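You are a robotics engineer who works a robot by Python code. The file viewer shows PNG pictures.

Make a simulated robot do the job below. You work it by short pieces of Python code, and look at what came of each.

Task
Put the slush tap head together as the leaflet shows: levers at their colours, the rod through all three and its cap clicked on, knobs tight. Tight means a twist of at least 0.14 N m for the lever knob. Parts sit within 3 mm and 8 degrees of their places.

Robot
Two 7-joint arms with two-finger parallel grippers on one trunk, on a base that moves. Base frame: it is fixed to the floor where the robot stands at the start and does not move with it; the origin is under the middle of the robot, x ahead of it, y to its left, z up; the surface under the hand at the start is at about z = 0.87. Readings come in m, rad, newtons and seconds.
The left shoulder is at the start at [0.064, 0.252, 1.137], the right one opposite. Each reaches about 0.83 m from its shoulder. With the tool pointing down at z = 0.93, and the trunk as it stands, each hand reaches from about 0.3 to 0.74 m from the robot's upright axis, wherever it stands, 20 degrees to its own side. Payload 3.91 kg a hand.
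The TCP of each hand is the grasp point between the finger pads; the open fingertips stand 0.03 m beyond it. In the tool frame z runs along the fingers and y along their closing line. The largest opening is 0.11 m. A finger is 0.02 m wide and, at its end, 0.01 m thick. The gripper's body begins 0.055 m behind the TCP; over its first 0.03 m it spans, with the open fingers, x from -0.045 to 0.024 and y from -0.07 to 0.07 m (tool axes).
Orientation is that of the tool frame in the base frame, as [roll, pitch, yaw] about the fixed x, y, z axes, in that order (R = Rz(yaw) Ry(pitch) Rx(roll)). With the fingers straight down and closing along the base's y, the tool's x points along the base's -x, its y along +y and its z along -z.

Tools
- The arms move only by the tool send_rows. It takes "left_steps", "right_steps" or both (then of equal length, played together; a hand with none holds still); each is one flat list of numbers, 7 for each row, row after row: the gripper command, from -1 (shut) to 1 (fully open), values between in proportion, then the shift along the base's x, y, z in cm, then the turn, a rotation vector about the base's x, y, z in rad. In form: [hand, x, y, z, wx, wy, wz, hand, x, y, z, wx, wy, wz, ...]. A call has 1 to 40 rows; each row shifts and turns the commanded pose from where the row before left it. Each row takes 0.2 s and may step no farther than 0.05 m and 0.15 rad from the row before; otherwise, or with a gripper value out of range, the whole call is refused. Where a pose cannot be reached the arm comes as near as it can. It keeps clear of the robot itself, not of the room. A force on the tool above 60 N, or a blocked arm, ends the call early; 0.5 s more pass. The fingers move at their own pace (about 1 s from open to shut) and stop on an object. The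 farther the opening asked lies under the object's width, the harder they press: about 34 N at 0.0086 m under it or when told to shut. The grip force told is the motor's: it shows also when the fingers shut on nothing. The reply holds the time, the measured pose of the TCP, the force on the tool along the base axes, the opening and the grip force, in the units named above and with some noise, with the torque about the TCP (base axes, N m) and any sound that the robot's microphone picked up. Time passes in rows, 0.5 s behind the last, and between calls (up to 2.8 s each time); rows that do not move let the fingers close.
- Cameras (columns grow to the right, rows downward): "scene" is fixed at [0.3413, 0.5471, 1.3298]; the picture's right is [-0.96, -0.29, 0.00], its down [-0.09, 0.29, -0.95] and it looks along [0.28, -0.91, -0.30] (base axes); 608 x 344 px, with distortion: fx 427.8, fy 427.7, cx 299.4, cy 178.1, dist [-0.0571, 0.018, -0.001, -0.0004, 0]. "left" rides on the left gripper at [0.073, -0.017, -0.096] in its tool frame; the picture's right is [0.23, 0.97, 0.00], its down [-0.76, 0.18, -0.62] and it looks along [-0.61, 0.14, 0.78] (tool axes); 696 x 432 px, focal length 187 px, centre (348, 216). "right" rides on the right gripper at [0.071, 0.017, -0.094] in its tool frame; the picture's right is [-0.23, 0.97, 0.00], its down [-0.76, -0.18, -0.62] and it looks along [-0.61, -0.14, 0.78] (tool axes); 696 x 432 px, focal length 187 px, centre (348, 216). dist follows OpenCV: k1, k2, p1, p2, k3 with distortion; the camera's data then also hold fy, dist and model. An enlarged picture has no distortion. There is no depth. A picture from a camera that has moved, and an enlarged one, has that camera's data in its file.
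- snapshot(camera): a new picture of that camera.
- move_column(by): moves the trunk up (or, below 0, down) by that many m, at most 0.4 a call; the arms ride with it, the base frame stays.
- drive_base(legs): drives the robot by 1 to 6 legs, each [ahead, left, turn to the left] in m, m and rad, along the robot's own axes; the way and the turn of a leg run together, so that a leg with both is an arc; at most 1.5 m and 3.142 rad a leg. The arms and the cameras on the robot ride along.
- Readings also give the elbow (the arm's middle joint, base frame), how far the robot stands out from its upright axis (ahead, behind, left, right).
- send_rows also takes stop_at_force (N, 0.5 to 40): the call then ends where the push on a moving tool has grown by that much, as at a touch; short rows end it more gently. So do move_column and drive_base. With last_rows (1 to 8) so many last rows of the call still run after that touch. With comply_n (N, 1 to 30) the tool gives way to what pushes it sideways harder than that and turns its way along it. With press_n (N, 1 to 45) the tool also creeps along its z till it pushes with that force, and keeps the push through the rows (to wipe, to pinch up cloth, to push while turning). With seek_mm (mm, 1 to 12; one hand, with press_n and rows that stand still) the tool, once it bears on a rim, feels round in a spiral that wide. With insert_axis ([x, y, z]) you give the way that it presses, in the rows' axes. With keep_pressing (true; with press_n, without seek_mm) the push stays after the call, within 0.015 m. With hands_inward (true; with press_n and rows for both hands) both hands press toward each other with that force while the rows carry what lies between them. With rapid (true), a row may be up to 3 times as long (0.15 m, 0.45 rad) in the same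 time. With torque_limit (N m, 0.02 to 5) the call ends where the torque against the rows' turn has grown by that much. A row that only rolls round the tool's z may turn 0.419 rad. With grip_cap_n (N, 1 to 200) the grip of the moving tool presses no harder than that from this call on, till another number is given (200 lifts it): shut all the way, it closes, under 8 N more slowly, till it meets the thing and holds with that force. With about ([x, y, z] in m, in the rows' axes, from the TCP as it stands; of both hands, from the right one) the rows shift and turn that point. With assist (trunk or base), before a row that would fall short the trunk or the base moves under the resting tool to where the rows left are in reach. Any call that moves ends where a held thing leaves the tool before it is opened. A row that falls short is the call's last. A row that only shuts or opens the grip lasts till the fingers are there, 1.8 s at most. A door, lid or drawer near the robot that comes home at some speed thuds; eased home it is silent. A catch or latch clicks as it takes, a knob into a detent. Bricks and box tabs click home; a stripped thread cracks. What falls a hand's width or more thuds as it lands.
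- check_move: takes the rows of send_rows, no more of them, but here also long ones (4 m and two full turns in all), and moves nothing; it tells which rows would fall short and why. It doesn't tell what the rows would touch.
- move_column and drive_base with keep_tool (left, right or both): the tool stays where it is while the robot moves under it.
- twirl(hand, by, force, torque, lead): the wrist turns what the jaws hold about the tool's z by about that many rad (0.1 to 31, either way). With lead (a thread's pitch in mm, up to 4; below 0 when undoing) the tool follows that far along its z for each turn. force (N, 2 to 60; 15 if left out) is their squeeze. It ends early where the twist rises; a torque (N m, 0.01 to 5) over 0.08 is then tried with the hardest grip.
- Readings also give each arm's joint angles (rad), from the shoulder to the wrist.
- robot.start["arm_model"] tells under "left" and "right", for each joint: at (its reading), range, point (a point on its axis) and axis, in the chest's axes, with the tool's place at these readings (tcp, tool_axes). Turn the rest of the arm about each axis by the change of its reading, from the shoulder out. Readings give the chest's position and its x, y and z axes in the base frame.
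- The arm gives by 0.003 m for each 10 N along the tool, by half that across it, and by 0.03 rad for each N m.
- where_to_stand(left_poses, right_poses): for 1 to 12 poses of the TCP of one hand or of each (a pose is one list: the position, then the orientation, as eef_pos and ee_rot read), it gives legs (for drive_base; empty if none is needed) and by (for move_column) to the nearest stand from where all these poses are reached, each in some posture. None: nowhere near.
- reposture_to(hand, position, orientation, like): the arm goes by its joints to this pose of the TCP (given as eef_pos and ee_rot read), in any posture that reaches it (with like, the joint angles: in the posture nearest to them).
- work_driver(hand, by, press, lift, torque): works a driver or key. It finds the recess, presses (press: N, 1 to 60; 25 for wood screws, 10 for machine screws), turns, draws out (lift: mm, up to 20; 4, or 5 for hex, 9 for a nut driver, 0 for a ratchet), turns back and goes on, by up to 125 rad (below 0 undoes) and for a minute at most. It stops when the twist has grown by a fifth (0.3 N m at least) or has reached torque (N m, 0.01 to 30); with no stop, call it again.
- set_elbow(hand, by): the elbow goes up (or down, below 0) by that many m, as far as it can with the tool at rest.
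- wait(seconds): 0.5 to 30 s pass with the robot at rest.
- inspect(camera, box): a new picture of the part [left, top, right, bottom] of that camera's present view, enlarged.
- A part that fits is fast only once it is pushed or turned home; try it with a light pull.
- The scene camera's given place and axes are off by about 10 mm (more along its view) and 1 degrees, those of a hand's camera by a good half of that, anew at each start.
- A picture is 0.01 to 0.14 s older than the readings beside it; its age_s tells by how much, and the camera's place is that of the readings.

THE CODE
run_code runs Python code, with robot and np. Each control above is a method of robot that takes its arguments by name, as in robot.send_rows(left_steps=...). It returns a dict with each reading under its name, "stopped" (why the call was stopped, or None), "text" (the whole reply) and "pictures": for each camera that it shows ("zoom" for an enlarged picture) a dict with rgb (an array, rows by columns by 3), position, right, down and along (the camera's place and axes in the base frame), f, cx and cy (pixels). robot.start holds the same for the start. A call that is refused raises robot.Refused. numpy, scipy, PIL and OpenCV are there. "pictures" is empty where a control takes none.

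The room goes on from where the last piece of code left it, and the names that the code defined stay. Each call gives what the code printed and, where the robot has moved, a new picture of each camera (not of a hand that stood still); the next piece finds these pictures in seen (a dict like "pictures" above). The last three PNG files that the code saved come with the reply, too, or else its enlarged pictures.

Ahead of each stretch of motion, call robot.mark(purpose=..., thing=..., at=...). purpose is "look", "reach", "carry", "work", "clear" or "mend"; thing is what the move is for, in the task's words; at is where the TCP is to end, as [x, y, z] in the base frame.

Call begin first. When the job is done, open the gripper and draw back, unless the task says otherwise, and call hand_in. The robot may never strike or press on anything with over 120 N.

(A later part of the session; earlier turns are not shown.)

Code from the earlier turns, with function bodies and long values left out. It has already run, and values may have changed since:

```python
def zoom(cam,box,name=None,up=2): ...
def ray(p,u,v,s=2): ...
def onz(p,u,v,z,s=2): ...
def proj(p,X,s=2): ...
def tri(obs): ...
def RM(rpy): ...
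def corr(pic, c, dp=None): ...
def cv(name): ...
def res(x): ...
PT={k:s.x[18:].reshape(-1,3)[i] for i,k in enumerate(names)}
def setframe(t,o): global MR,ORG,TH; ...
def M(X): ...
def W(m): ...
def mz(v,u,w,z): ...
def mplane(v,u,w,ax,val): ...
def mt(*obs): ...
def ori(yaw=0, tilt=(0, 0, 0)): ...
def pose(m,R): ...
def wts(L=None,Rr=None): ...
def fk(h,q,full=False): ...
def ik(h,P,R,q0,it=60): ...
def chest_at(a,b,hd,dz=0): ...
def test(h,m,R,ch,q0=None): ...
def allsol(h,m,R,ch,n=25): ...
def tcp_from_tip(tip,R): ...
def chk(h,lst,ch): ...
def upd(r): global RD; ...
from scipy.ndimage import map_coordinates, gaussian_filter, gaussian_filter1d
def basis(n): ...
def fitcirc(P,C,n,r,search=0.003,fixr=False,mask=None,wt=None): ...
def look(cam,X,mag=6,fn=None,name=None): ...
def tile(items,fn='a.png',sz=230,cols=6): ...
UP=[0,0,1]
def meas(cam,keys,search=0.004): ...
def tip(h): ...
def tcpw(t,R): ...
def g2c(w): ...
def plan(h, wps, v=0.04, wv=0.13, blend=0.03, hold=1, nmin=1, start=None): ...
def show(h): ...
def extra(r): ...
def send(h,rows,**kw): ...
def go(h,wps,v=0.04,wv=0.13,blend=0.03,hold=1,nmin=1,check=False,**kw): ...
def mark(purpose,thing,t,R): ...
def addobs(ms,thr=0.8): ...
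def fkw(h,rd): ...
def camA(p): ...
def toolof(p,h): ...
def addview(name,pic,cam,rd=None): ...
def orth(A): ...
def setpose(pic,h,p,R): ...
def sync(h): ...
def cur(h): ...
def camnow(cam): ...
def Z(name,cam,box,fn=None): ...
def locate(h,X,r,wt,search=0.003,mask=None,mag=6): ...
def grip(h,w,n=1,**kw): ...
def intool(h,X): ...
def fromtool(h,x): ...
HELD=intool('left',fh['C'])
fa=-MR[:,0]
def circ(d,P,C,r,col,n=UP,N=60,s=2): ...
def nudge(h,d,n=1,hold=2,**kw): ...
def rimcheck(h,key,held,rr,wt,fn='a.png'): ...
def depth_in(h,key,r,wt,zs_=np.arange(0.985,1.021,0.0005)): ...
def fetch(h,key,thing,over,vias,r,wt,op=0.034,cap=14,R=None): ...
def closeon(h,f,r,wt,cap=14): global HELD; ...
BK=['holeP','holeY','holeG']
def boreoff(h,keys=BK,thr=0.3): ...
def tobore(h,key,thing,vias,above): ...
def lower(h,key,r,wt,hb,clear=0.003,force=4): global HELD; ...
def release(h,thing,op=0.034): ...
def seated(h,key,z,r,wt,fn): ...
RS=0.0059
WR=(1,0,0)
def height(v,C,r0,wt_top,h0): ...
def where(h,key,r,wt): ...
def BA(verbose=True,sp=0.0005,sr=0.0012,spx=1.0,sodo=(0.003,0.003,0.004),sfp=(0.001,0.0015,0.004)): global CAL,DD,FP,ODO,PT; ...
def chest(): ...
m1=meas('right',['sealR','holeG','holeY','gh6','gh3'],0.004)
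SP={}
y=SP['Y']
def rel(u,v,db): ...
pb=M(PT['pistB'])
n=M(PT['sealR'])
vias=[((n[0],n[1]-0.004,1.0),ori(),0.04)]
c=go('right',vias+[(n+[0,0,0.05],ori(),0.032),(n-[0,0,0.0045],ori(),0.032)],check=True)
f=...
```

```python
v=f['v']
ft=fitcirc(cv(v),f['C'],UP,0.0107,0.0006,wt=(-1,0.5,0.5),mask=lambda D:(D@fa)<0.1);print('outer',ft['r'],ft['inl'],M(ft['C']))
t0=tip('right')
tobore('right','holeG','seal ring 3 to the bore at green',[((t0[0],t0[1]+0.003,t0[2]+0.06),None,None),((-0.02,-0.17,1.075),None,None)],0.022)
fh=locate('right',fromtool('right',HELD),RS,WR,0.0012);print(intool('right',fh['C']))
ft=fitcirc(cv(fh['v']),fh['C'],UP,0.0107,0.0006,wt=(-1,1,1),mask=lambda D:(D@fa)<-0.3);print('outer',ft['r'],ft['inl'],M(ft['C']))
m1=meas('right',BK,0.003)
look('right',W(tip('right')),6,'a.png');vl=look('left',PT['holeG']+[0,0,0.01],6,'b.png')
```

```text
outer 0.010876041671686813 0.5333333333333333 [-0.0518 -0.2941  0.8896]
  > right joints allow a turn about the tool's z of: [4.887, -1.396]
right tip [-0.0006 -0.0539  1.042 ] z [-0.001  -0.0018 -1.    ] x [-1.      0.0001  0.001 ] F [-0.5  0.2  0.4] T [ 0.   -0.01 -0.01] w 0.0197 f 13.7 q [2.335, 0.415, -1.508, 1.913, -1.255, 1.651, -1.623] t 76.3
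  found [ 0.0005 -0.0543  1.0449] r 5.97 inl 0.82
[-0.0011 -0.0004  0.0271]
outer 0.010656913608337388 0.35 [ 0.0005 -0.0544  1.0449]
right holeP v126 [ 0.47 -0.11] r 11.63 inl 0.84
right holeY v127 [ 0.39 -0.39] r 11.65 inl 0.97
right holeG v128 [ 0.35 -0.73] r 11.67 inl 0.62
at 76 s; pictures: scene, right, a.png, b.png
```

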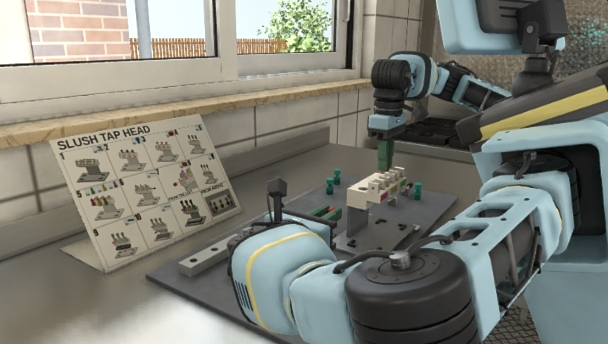

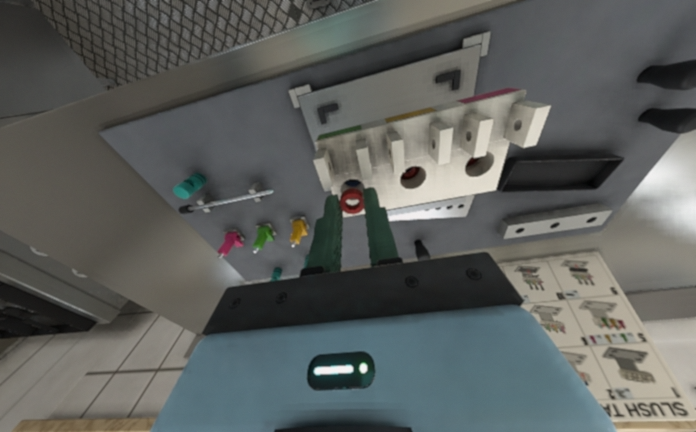

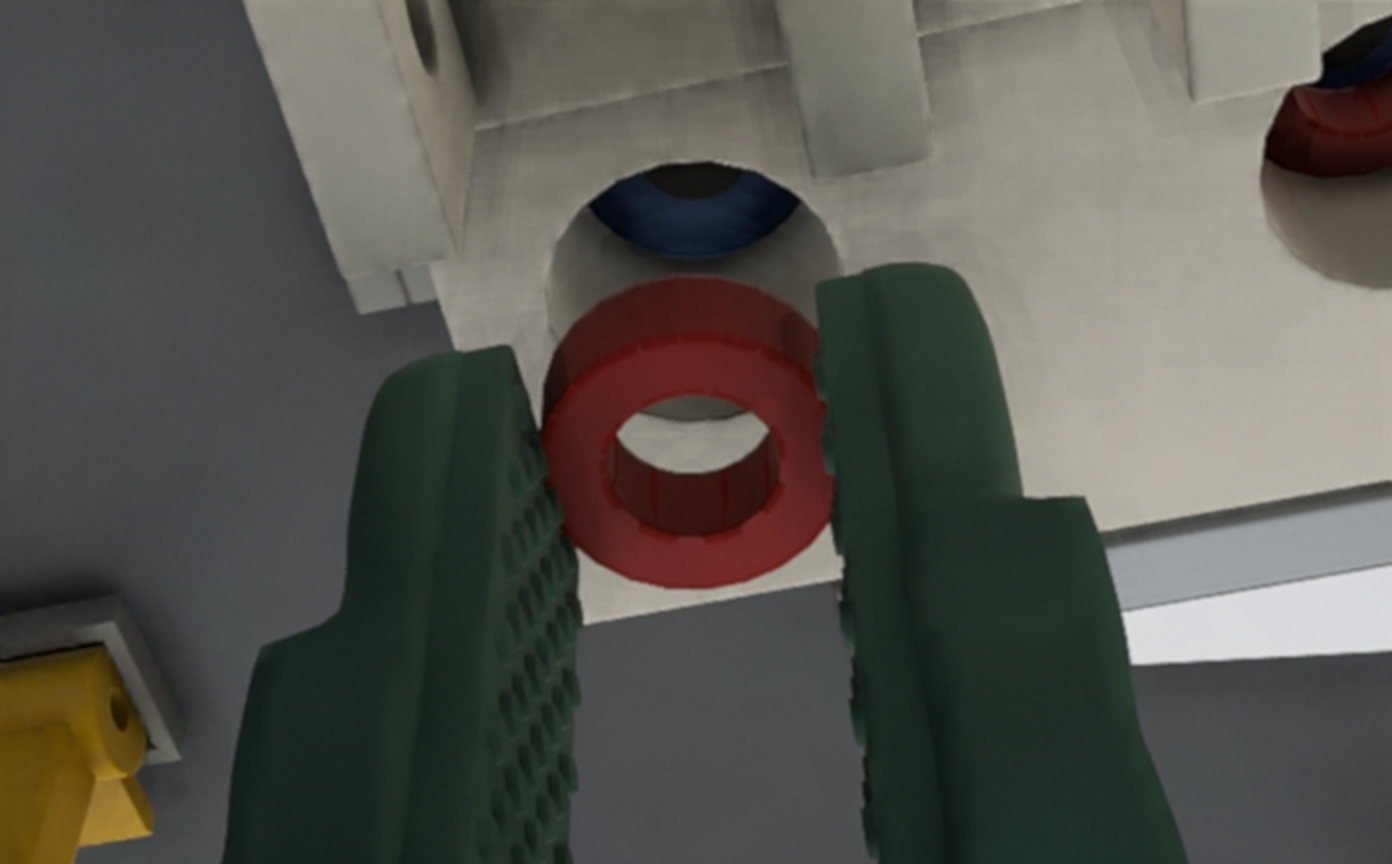

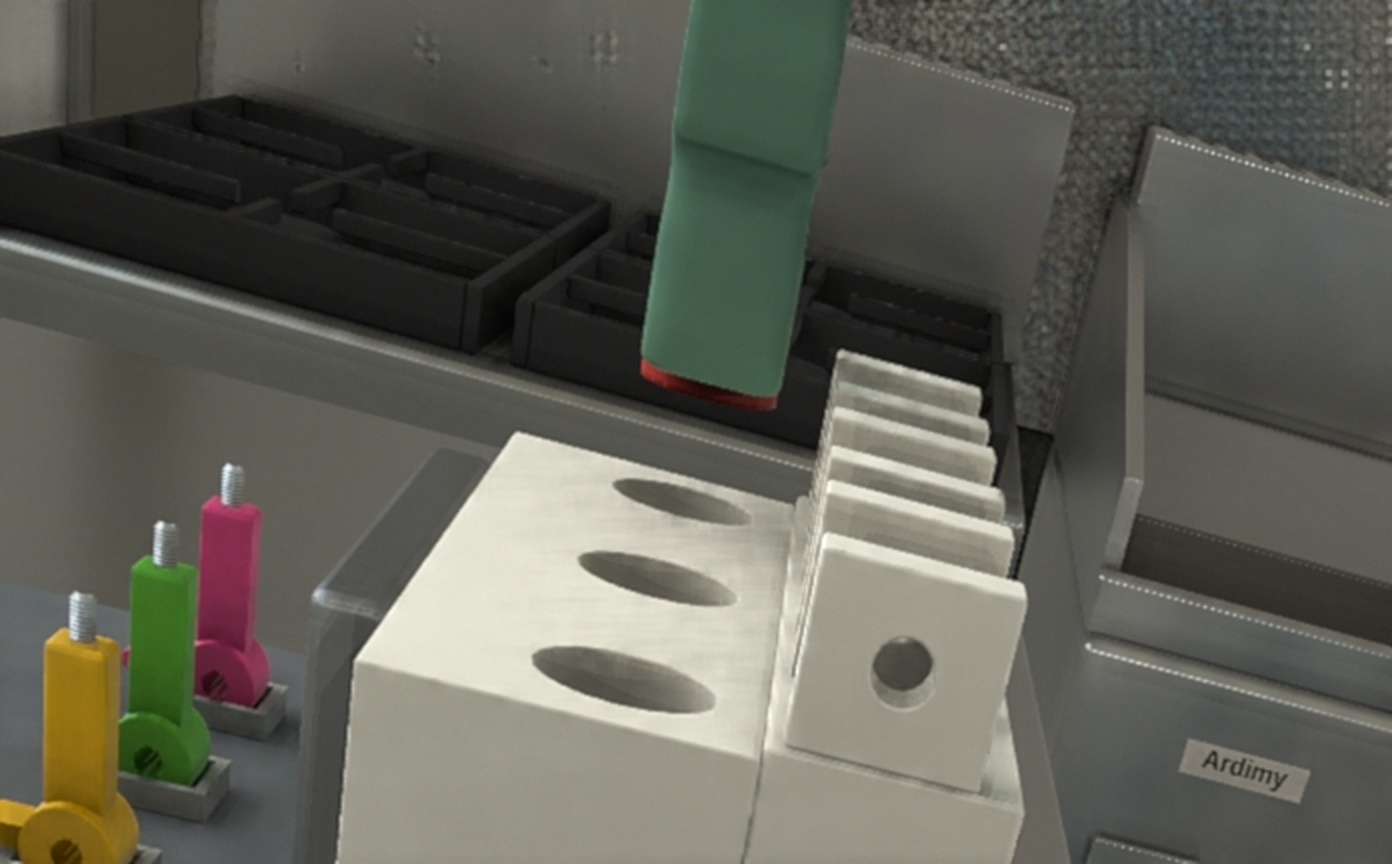

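```python
addobs(m1,0.6);BA(verbose=False)
P=cv(vl);g=fitcirc(P,PT['holeG'],UP,0.0115,0.003,wt=(1,1,1));gb=M(PT['holeG'])[1]
print('bore in side view',mplane(vl,*g['uv'],1,gb),'ring ends',mplane(vl,640,373,1,gb),mplane(vl,777,404,1,gb))
fh=locate('right',fromtool('right',HELD),RS,WR,0.0012);t,ob=boreoff('right');print('right cam offset',M(fh['C'])-M(PT['holeG']+t))
```

```text
cal mm/mrad
 [[-12.6   8.9 -22.6  -0.5 -11.5  -9.3]
 [ -1.8   0.8  14.1  -2.4   1.4  -1.3]
 [ -4.   -7.4 -16.8   2.9  -2.5  -1.2]] 
sd
 [[1.3 1.5 1.3 1.4 1.2 1.1]
 [0.2 0.5 0.6 1.2 1.1 0.9]
 [0.3 0.5 0.8 1.3 1.2 1. ]] FP [-0.0006  0.0017 -0.0025] [0.0001 0.0004 0.0007] odo [ 0.0001  0.0007 -0.0006] cost 28.2
bore in side view [ 0.0005 -0.0533  1.0212] ring ends [ 0.0103 -0.0533  1.0373] [-0.0115 -0.0533  1.0381]
  found [ 0.0004 -0.0542  1.0449] r 5.96 inl 0.82
  bores [('holeP', np.float64(0.82)), ('holeY', np.float64(0.96)), ('holeG', np.float64(0.56))] shift mm [ 0.12 -0.41  0.43] res [-0.2 -0.7  0.   0.3  0.4  0.5  0.4]
right cam offset [ 0.     -0.0005  0.0231]
at 76 s; pictures: 297_zoom.png, 298_zoom.png, 299_zoom.png
```

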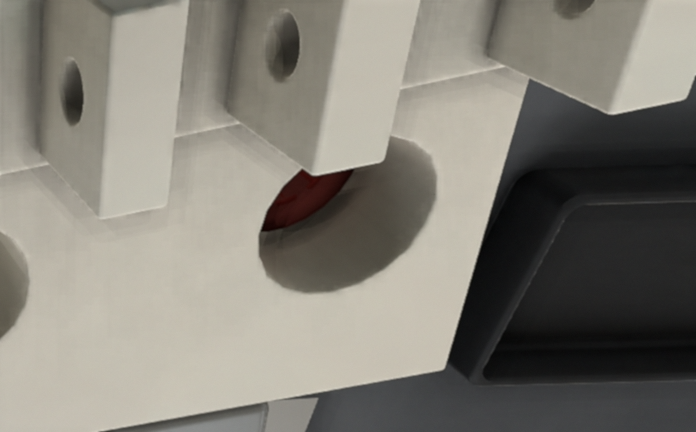

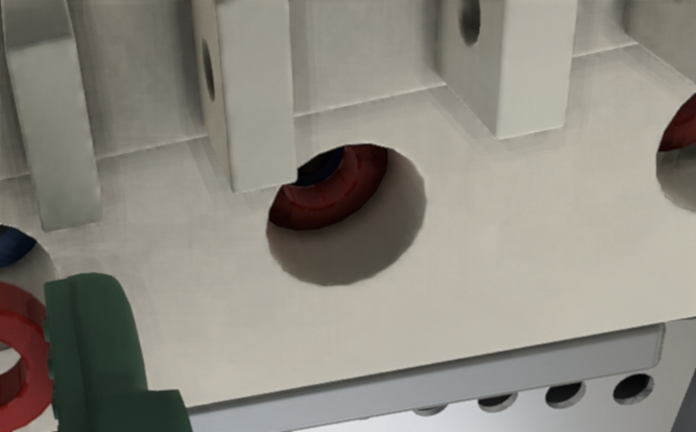

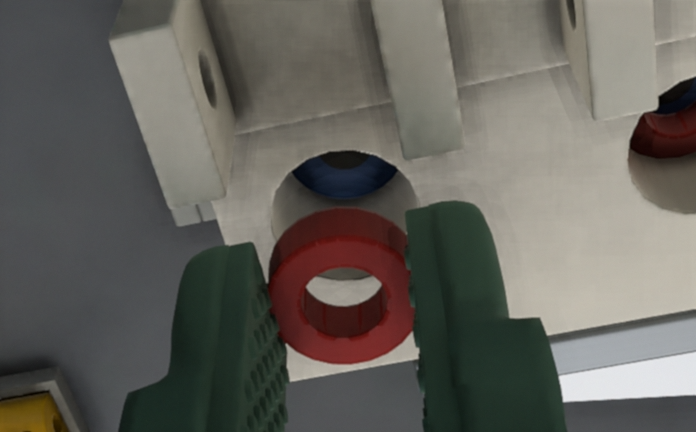

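```python
HELD=np.array([-0.0003,-0.0003,0.0257])
d=lower('right','holeG',RS,WR,0.008,clear=0.0008)
look('right',W(tip('right')),6,'a.png');vl=look('left',PT['holeG']+[0,0,0.01],6,'b.png')
```

```text
found [-0.0005 -0.0541  1.0463] r 5.89 inl 0.85
  bores [('holeP', np.float64(0.82)), ('holeY', np.float64(0.96)), ('holeG', np.float64(0.55))] shift mm [ 0.13 -0.41  0.43] res [-0.2 -0.7  0.   0.3  0.4  0.5  0.4]
  shift [0.91 0.36] -0.019332797205575014
  > right joints allow a turn about the tool's z of: [4.887, -1.396]
right tip [ 0.0004 -0.0529  1.0232] z [-0.0008 -0.0035 -1.    ] x [-1.     -0.0007  0.0008] F [-0.9 -0.2 -0.3] T [-0.01 -0.01  0.  ] w 0.0197 f 13.6 q [2.302, 0.417, -1.529, 1.929, -1.293, 1.627, -1.618] t 77.6
  found [ 0.0004 -0.0531  1.0276] r 5.93 inl 0.95
  bores [('holeP', np.float64(0.77)), ('holeY', np.float64(0.73))] shift mm [-0.31  0.21  0.49] res [-0.1  0.1  0.1 -0.2  0.5]
  held top - bore (mm) [ 0.48 -0.    5.65] tip above block 1.35
at 78 s; pictures: scene, right, a.png, b.png
```

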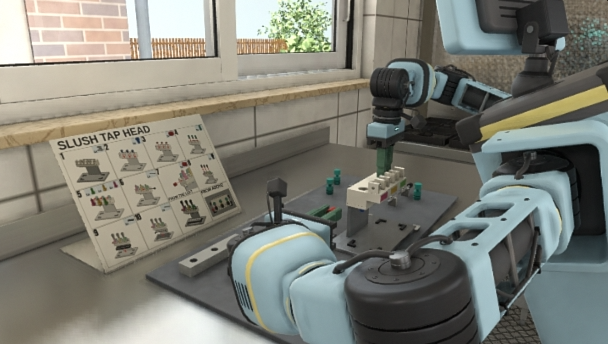

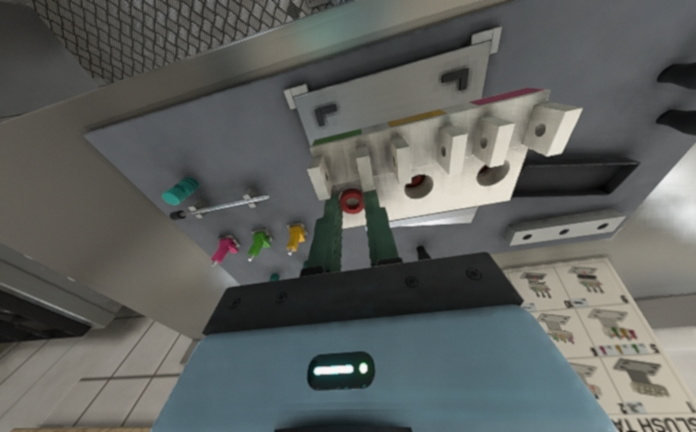

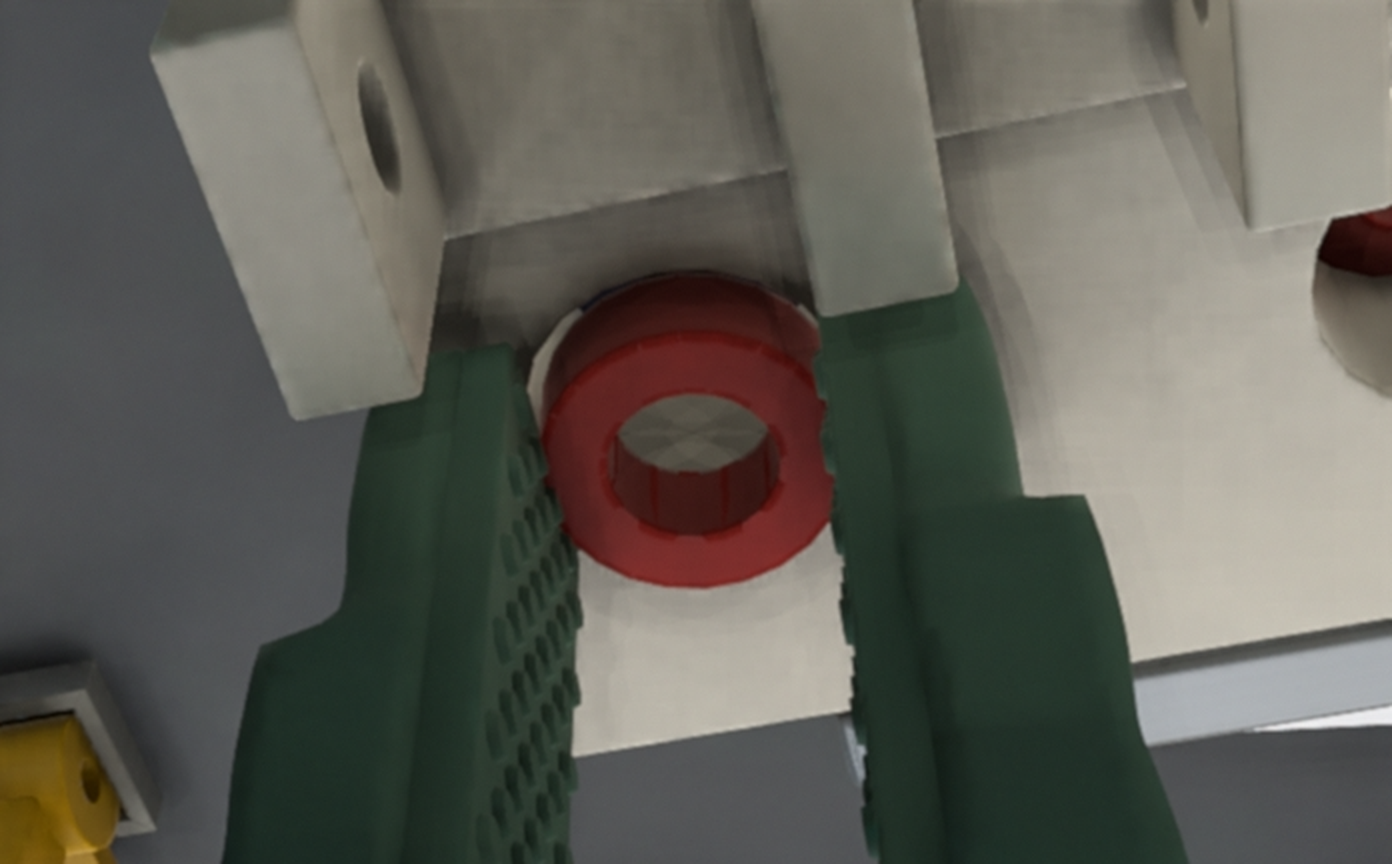

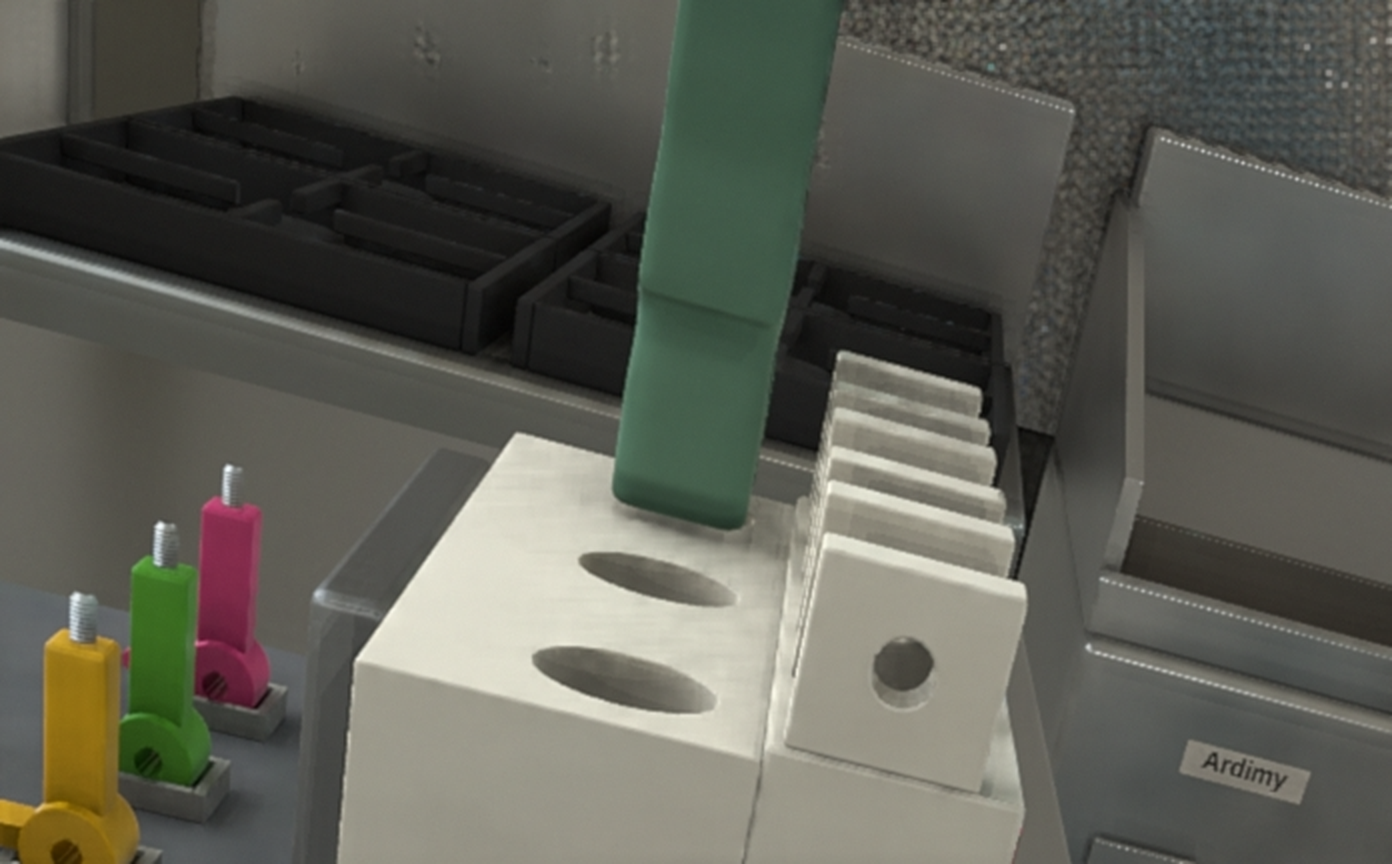

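```python
release('right','seal ring 3',0.034)
ok=seated('right','holeG',0.9965,RS,WR,'a.png');print(ok)
RPI=0.0105;WP=(0.5,-1,-0.6)
def pistop(h,X,search=0.002,fixr=False,r=RPI):
    v=look(h,X,6);f=fitcirc(cv(v),X-[0,0,0.0007],UP,r,search,fixr=fixr,wt=(1,-0.6,-0.4),mask=lambda D:(D@fa)<0.15);f['v']=v
    print('  piston top',M(f['C']),'r %.2f inl %.2f'%(f['r']*1000,f['inl']));return f
def fetchp(key,thing,vias):
    n=M(PT[key]);tg=n-[0,0,0.012]
    mark('reach',thing,tg,ori())
    go('right',list(vias)+[(tg+[0,0,0.055],ori(),0.036),(tg,ori(),0.036)],blend=0.02)
    f=pistop('right',PT[key],0.003);print('offset',M(f['C'])-tip('right'));return f
if ok:
    t0=tip('right')
    f=fetchp('pistC','piston 1',[((t0[0],t0[1]-0.003,1.07),None,0.036),((0.0,-0.2,1.06),None,0.036)])
    tile([('p',cv(f['v']),f)],'b.png',500)
```

```text
> left_mean force: [-0.16, 0.21, 0.01]
  > right_mean force: [-0.16, -0.29, -0.03]
  > right joints allow a turn about the tool's z of: [4.887, -1.396]
right tip [ 0.0005 -0.0528  1.0232] z [-0.0039  0.0007 -1.    ] x [-1.     -0.0008  0.0039] F [0.  0.2 0.1] T [-0.03  0.03 -0.02] w 0.0346 f 0.1 q [2.3, 0.419, -1.527, 1.927, -1.292, 1.625, -1.62] t 78.2
  top of part at z 0.9965 side 0.2 inl 0.3
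True
  > right joints allow a turn about the tool's z of: [5.061, -0.698]
right tip [-0.001  -0.3175  0.9187] z [ 0.0023  0.004  -1.    ] x [-1.      0.0058 -0.0023] F [ 0.   0.2 -0.2] T [-0.02  0.01  0.01] w 0.0356 f 0.1 q [2.033, 1.215, -1.567, 2.166, -1.569, 1.569, -2.183] t 81.2
  piston top [-0.0008 -0.318   0.9304] r 10.74 inl 0.53
offset [ 0.0002 -0.0006  0.0117]
at 81 s; pictures: scene, right, a.png, b.png
```

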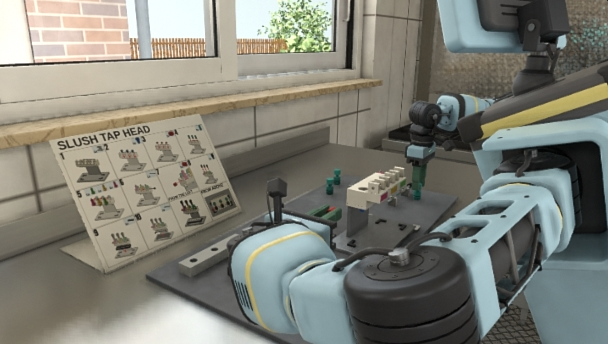

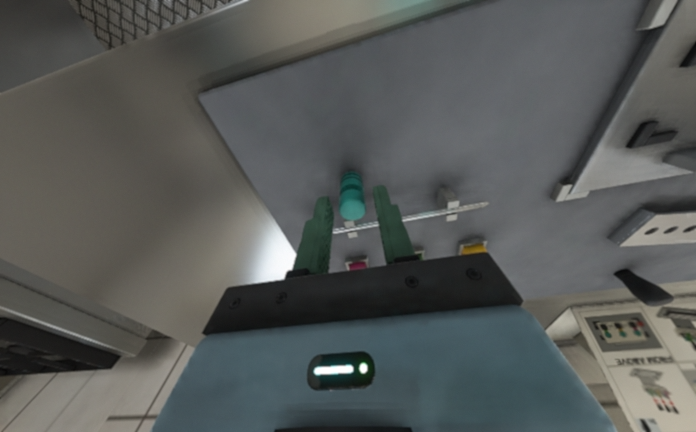

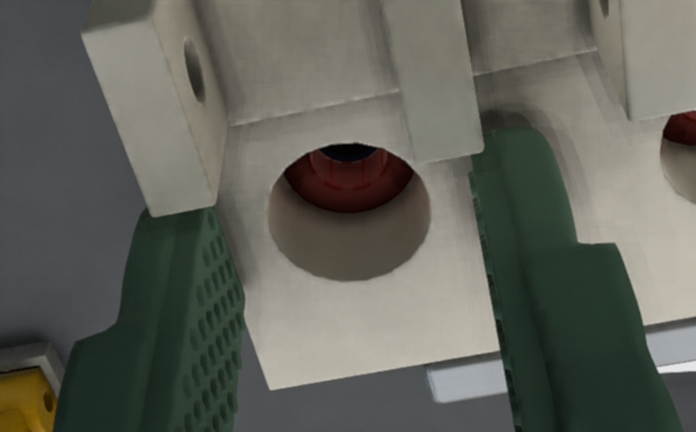

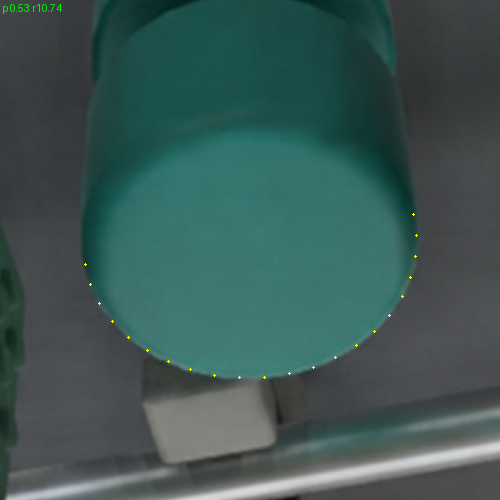

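```python
def teal(c): return (c[...,1]-c[...,0])/(c.sum(-1)+30)
def cylaxis(P,C,r,zs_,score=teal,w=0.003,axis=UP):
    # lateral offsets of a cylinder's silhouette at heights zs_ (rel. to C); returns unit dir, offsets, radii
    img=gaussian_filter(P['rgb'].astype(float),(0.7,0.7,0));axis=np.array(axis,float)
    d=C-P['position'];d-=axis*(d@axis);D=np.linalg.norm(d);e=np.cross(axis,d/D);out=[]
    for z in zs_:
        ed=[]
        for sg in(-1,1):
            ts=np.linspace(r-w,r+w,121);X=C+axis*z+sg*ts[:,None]*e;uv=proj(P,X,1)-0.5
            c=np.stack([map_coordinates(img[...,k],[uv[:,1],uv[:,0]],order=1,mode='nearest') for k in range(3)],-1)
            g=-gaussian_filter1d(score(c),3,order=1,mode='nearest');wg=np.clip(g-0.5*g.max(),0,None)+1e-12;ed.append(sg*(wg@ts)/wg.sum())
        out.append([(ed[0]+ed[1])/2,(ed[1]-ed[0])/2])
    return e,np.array(out)
def pistoff(key,bot):
    # offset of the held piston's foot from the bore, from both hand cameras
    A=[];B=[]
    for h in('right','left'):
        if h=='right': t,ob=boreoff('right',REF)
        v=look(h,bot+[0,0,0.008],6,'a.png' if h=='right' else 'b.png');P=cv(v)
        if h=='left':
            ob=[(k,fitcirc(P,PT[k],UP,0.0115,0.003,wt=(1,1,1))) for k in REF];ob=[(k,f) for k,f in ob if f and f['inl']>0.7]
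            t=np.mean([W(mplane(v,*f['uv'],1,M(PT[k])[1]))-PT[k] for k,f in ob],0) if ob else TL[0];TL[:]=[t]
        e,o=cylaxis(P,bot,0.0107,[0.0025,0.008,0.010,0.018,0.021]);print('  ',h,'e',(e@MR)[:2],'off',np.round(o[:,0]*1000,2),'r',np.round(o[:,1]*1000,2),'t',np.round(t@MR*1000,2))
        A.append((e@MR)[:2]);B.append(np.median(o[:3,0])+e@(bot-PT[key]-t))
    d=np.linalg.solve(np.array(A),np.array(B));print('  foot - bore (mm)',np.round(d*1000,2));return d
TL=[np.zeros(3)]
def carryp(key,thing,vias):
    global HELD
    grip('right',0.0,1,grip_cap_n=22)
    HELD=intool('right',f['C']+[0,0,0.0006]);HELD[1]=-0.0002;print(HELD)
    t0=tip('right');ab=0.0485+0.006-(0.03-HELD[2])
    tobore('right',key,thing,[((t0[0],t0[1],t0[2]+0.07),None,None)]+vias,ab)
    return pistoff(key,fromtool('right',HELD+[0,0,0.0485]))
REF=BK
d=carryp('holeP','piston 1 to the bore at pink',[((0.005,-0.17,1.10),None,None)])
```

```text
> left_mean force: [-0.01, -0.09, -0.08]
  > right_mean force: [-0.04, 0.0, 0.12]
  > right joints allow a turn about the tool's z of: [5.061, -0.698]
right tip [-0.0011 -0.3175  0.9188] z [ 0.0023  0.004  -1.    ] x [-1.      0.0057 -0.0023] F [0.2 0.4 0.1] T [ 0.02 -0.02 -0.02] w 0.0204 f 19.8 q [2.033, 1.215, -1.566, 2.166, -1.569, 1.569, -2.183] t 82.3
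[-0.0003 -0.0002  0.0178]
  > right joints allow a turn about the tool's z of: [4.887, -1.396]
right tip [0.001  0.0569 1.0646] z [-0.0016 -0.0015 -1.    ] x [-1.     -0.0017  0.0016] F [-0.1  0.5 -0.3] T [-0.01 -0.02 -0.01] w 0.0204 f 19.7 q [2.37, 0.084, -1.499, 1.607, -1.232, 1.656, -1.593] t 85.9
  bores [('holeP', np.float64(0.46)), ('holeY', np.float64(0.95)), ('holeG', np.float64(0.83))] shift mm [-0.18  0.13 -0.04] res [-0.2  0.2  0.1  0.1 -0.1 -0.1 -0. ]
   right e [0.19   0.9818] off [ 0.14  0.02  1.54 -0.11 -0.26] r [10.13 10.97  9.47 10.32 10.46] t [-0.18  0.13 -0.04]
   left e [0.9989 0.0473] off [0.32 0.28 0.27 0.42 0.37] r [10.46 10.55 10.55 10.75 10.72] t [ 0.24  0.   -0.24]
  foot - bore (mm) [1.07 0.07]
at 86 s; pictures: scene, right, a.png, b.png
```

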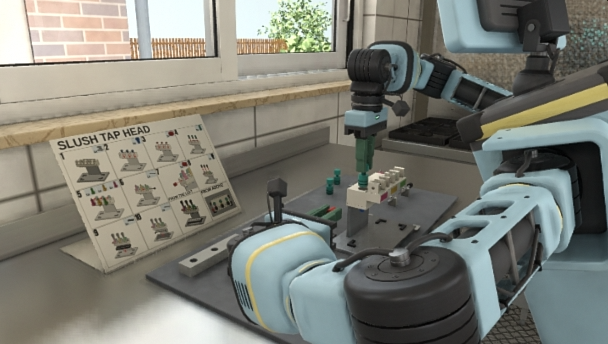

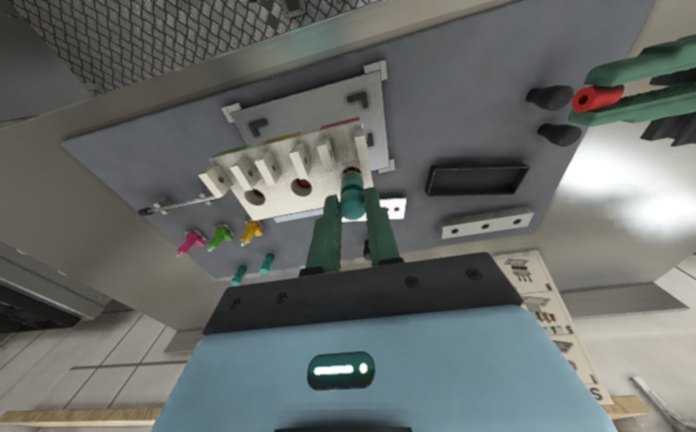

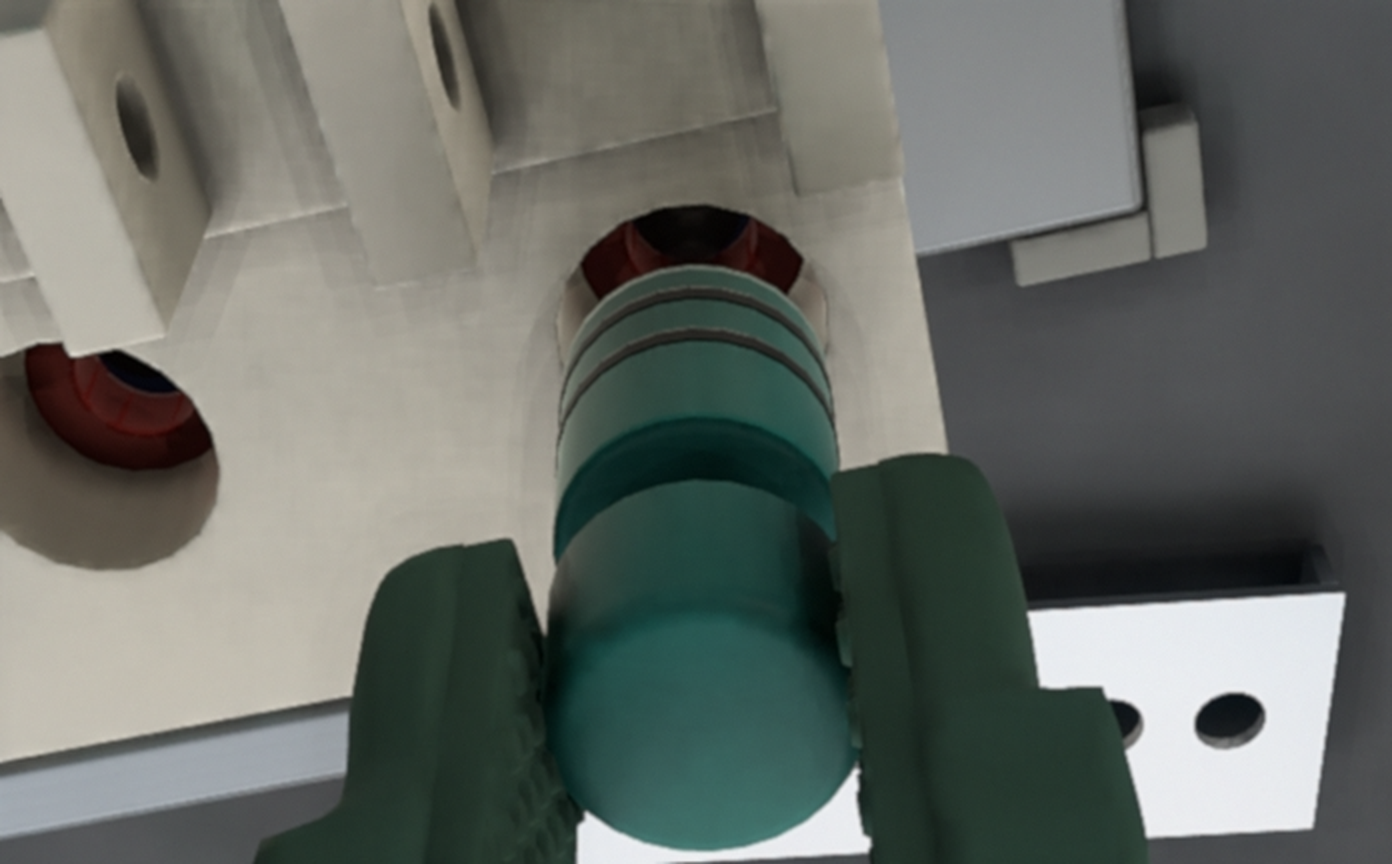

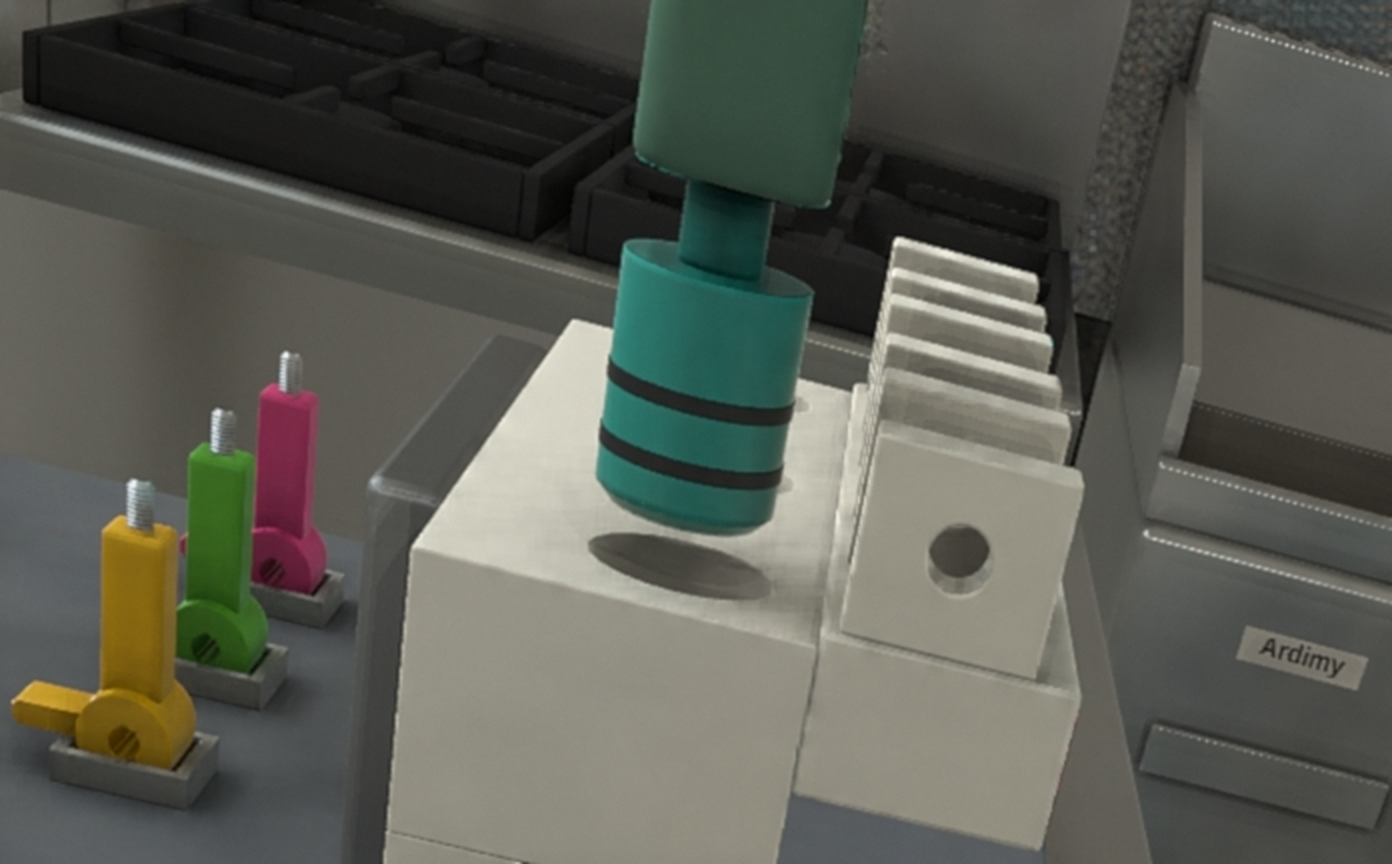

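```python
def seatp(key,d,force=7):
    t0=tip('right');zb=M(fromtool('right',HELD+[0,0,0.0485]))[2]
    sh=np.array([-d[0],-d[1],0]);dz=1.0043-zb-0.0015
    mark('work','piston into its bore',t0+sh+[0,0,dz],ori())
    go('right',[(t0+sh+[0,0,-0.004],None,None),(t0+sh+[0,0,dz],None,None)],v=0.005,blend=0.0015,hold=2,stop_at_force=force)
    print('foot z',M(fromtool('right',HELD+[0,0,0.0485])))
seatp('holeP',d)
vl=look('left',PT['holeP']+[0,0,0.012],6,'b.png')
```

```text
> left_mean force: [0.37, -0.13, 0.23]
  > right_mean force: [0.65, -0.19, 3.81]
  > right joints allow a turn about the tool's z of: [4.887, -1.396]
right tip [-0.0017  0.0567  1.0407] z [-0.     -0.0015 -1.    ] x [-1.     -0.0015  0.    ] F [-0.2  0.7  4.4] T [-0.04 -0.01  0.  ] w 0.0204 f 20.1 q [2.334, 0.089, -1.525, 1.646, -1.269, 1.62, -1.573] t 87.9
foot z [-0.0014  0.0565  1.0044]
at 88 s; pictures: scene, right, b.png
```

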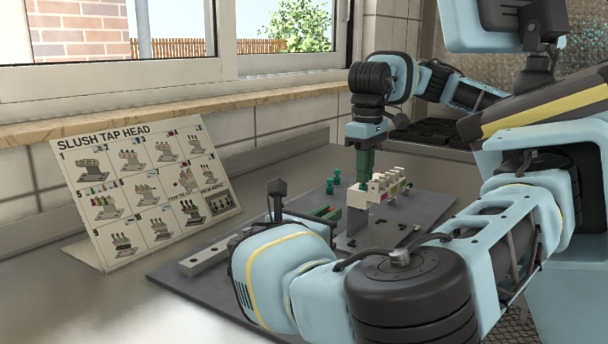

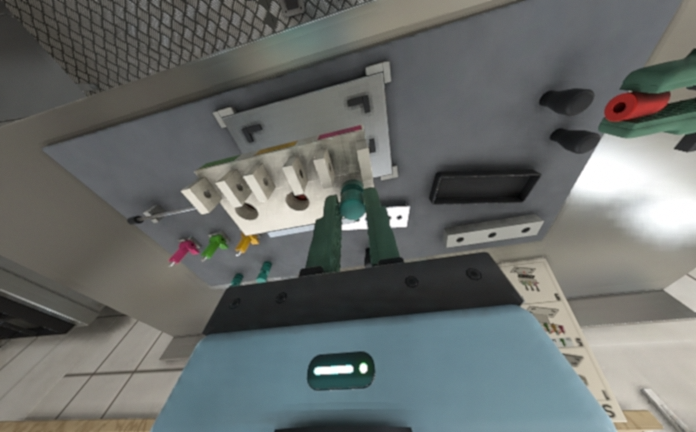

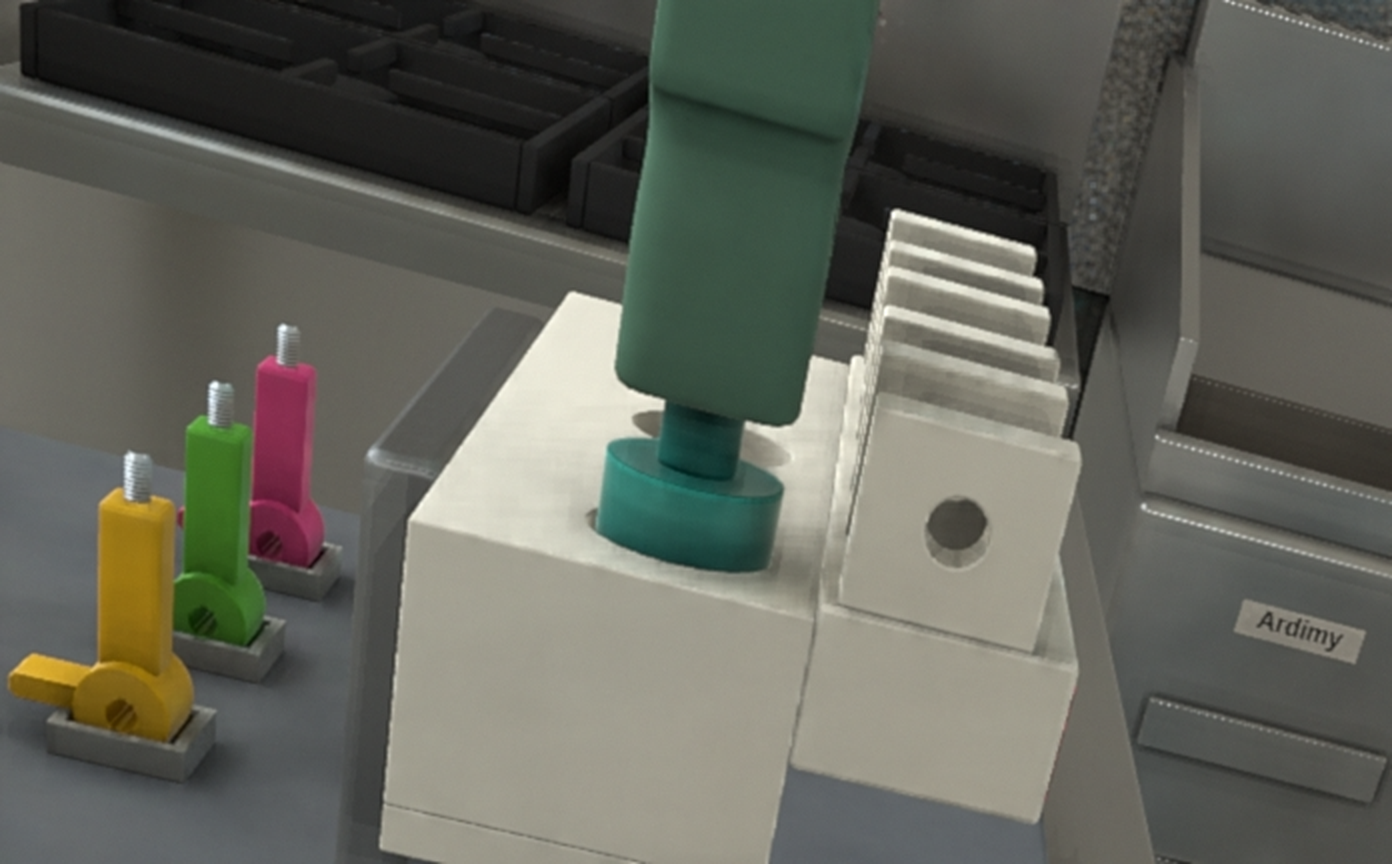

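```python
release('right','piston 1',0.036)
t0=tip('right')
f=fetchp('pistB','piston 2',[((t0[0]+0.002,t0[1],1.085),None,0.036),((0.13,-0.09,1.06),None,0.036)])
vl=look('left',PT['holeP']+[0,0,0.012],6,'b.png');P=cv(vl);bP=M(PT['holeP'])[1]
```

```text
> left_mean force: [0.33, -0.13, -0.08]
  > right_mean force: [0.21, 0.04, 0.26]
  > right joints allow a turn about the tool's z of: [4.887, -1.396]
right tip [-0.0018  0.0567  1.0408] z [-0.0013 -0.0018 -1.    ] x [-1.     -0.0017  0.0013] F [-0.4 -0.   0.8] T [-0.03  0.01  0.01] w 0.0354 f 0.1 q [2.334, 0.089, -1.525, 1.646, -1.269, 1.621, -1.573] t 88.9
  > right joints allow a turn about the tool's z of: [5.585, -0.349]
right tip [ 0.238  -0.2069  0.9161] z [-0.001  -0.0031 -1.    ] x [-1.     -0.0012  0.0011] F [ 0.2 -0.   0. ] T [0.02 0.01 0.02] w 0.0354 f 0.1 q [2.054, 0.414, -1.623, 1.018, -1.534, 1.546, -2.541] t 92.1
  piston top [ 0.2382 -0.2059  0.9293] r 10.77 inl 0.53
offset [0.0002 0.0009 0.0133]
at 92 s; pictures: scene, right, b.png
```

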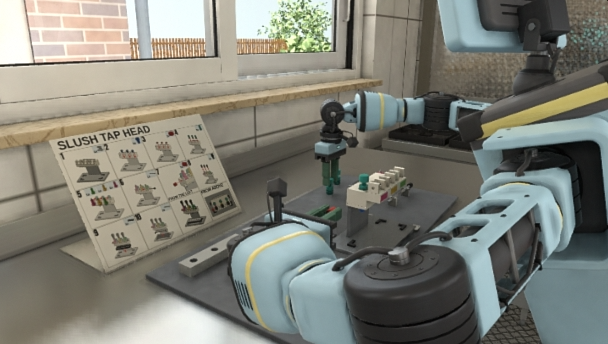

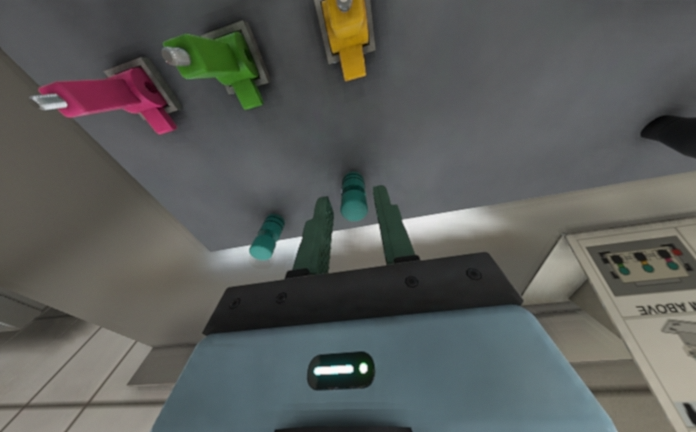

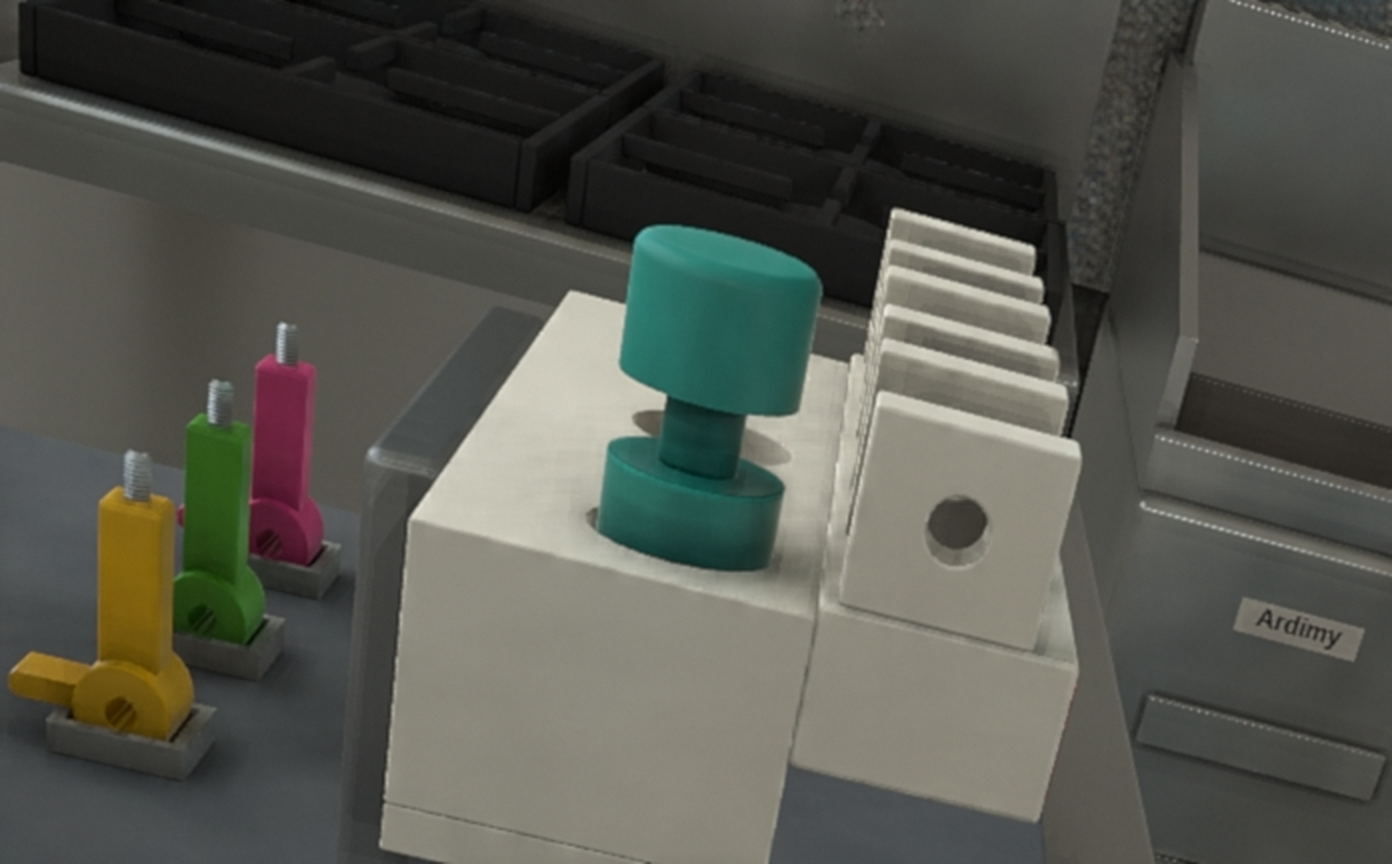

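```python
Z('levT1','right',[285,0,415,90],'c.png');Z('levT2','right',[20,10,290,160])
def leftshift():
    v=look('left',PT['earPhole'],6);f=fitcirc(cv(v),PT['earPhole'],MR[:,1],0.0037,0.002,fixr=True)
    return f['C']-PT['earPhole'],f['inl']
print(leftshift())
def pistoff(key,bot):
    A=[];B=[]
    for h in('right','left'):
        if h=='right': t,ob=boreoff('right',REF);hs=[0.0025,0.008,0.018,0.021]
        else: t,inl=leftshift();hs=[0.019,0.021,0.023]
        v=look(h,bot+[0,0,0.008],6,'a.png' if h=='right' else 'b.png');P=cv(v)
        e,o=cylaxis(P,bot,0.0107,hs);print('  ',h,'off',np.round(o[:,0]*1000,2),'r',np.round(o[:,1]*1000,2),'t',np.round(t@MR*1000,2))
        A.append((e@MR)[:2]);B.append(np.median(o[:,0])+e@(bot-PT[key]-t))
    d=np.linalg.solve(np.array(A),np.array(B));print('  foot - bore (mm)',np.round(d*1000,2));return d
REF=['holeY','holeG']
d=carryp('holeY','piston 2 to the middle bore',[((0.12,-0.10,1.10),None,None)])
```

```text
(array([ 0.0001, -0.    , -0.0002]), np.float64(0.8166666666666667))
  > left_mean force: [0.11, 0.17, -0.42]
  > right_mean force: [0.06, -0.19, -0.3]
  > right joints allow a turn about the tool's z of: [5.585, -0.349]
right tip [ 0.2379 -0.2069  0.9159] z [-0.0009 -0.0032 -1.    ] x [-1.     -0.0012  0.0009] F [ 0.3 -0.1 -0.1] T [0.01 0.   0.01] w 0.0208 f 19.8 q [2.054, 0.415, -1.623, 1.018, -1.534, 1.546, -2.541] t 93.2
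[-0.0003 -0.0002  0.016 ]
  > right joints allow a turn about the tool's z of: [4.887, -1.396]
right tip [-0.0012  0.0006  1.0623] z [-0.0001  0.0016 -1.    ] x [-1.     -0.0016  0.0001] F [0.9 1.  0.2] T [ 0.   -0.05 -0.01] w 0.0208 f 20.2 q [2.353, 0.253, -1.485, 1.77, -1.236, 1.663, -1.595] t 96.4
  bores [('holeY', np.float64(0.39)), ('holeG', np.float64(0.93))] shift mm [-0.77 -0.4   0.23] res [-0.3  0.3  0.1 -0.1  0.2]
   right off [ 0.37  0.43 -0.16 -0.27] r [ 9.98 10.83 10.31 10.49] t [-0.77 -0.4   0.23]
   left off [0.85 0.88 0.95] r [10.88 10.93 11.04] t [ 0.22 -0.   -0.24]
  foot - bore (mm) [-0.51 -0.66]
at 96 s; pictures: scene, right, c.png, a.png, b.png
```

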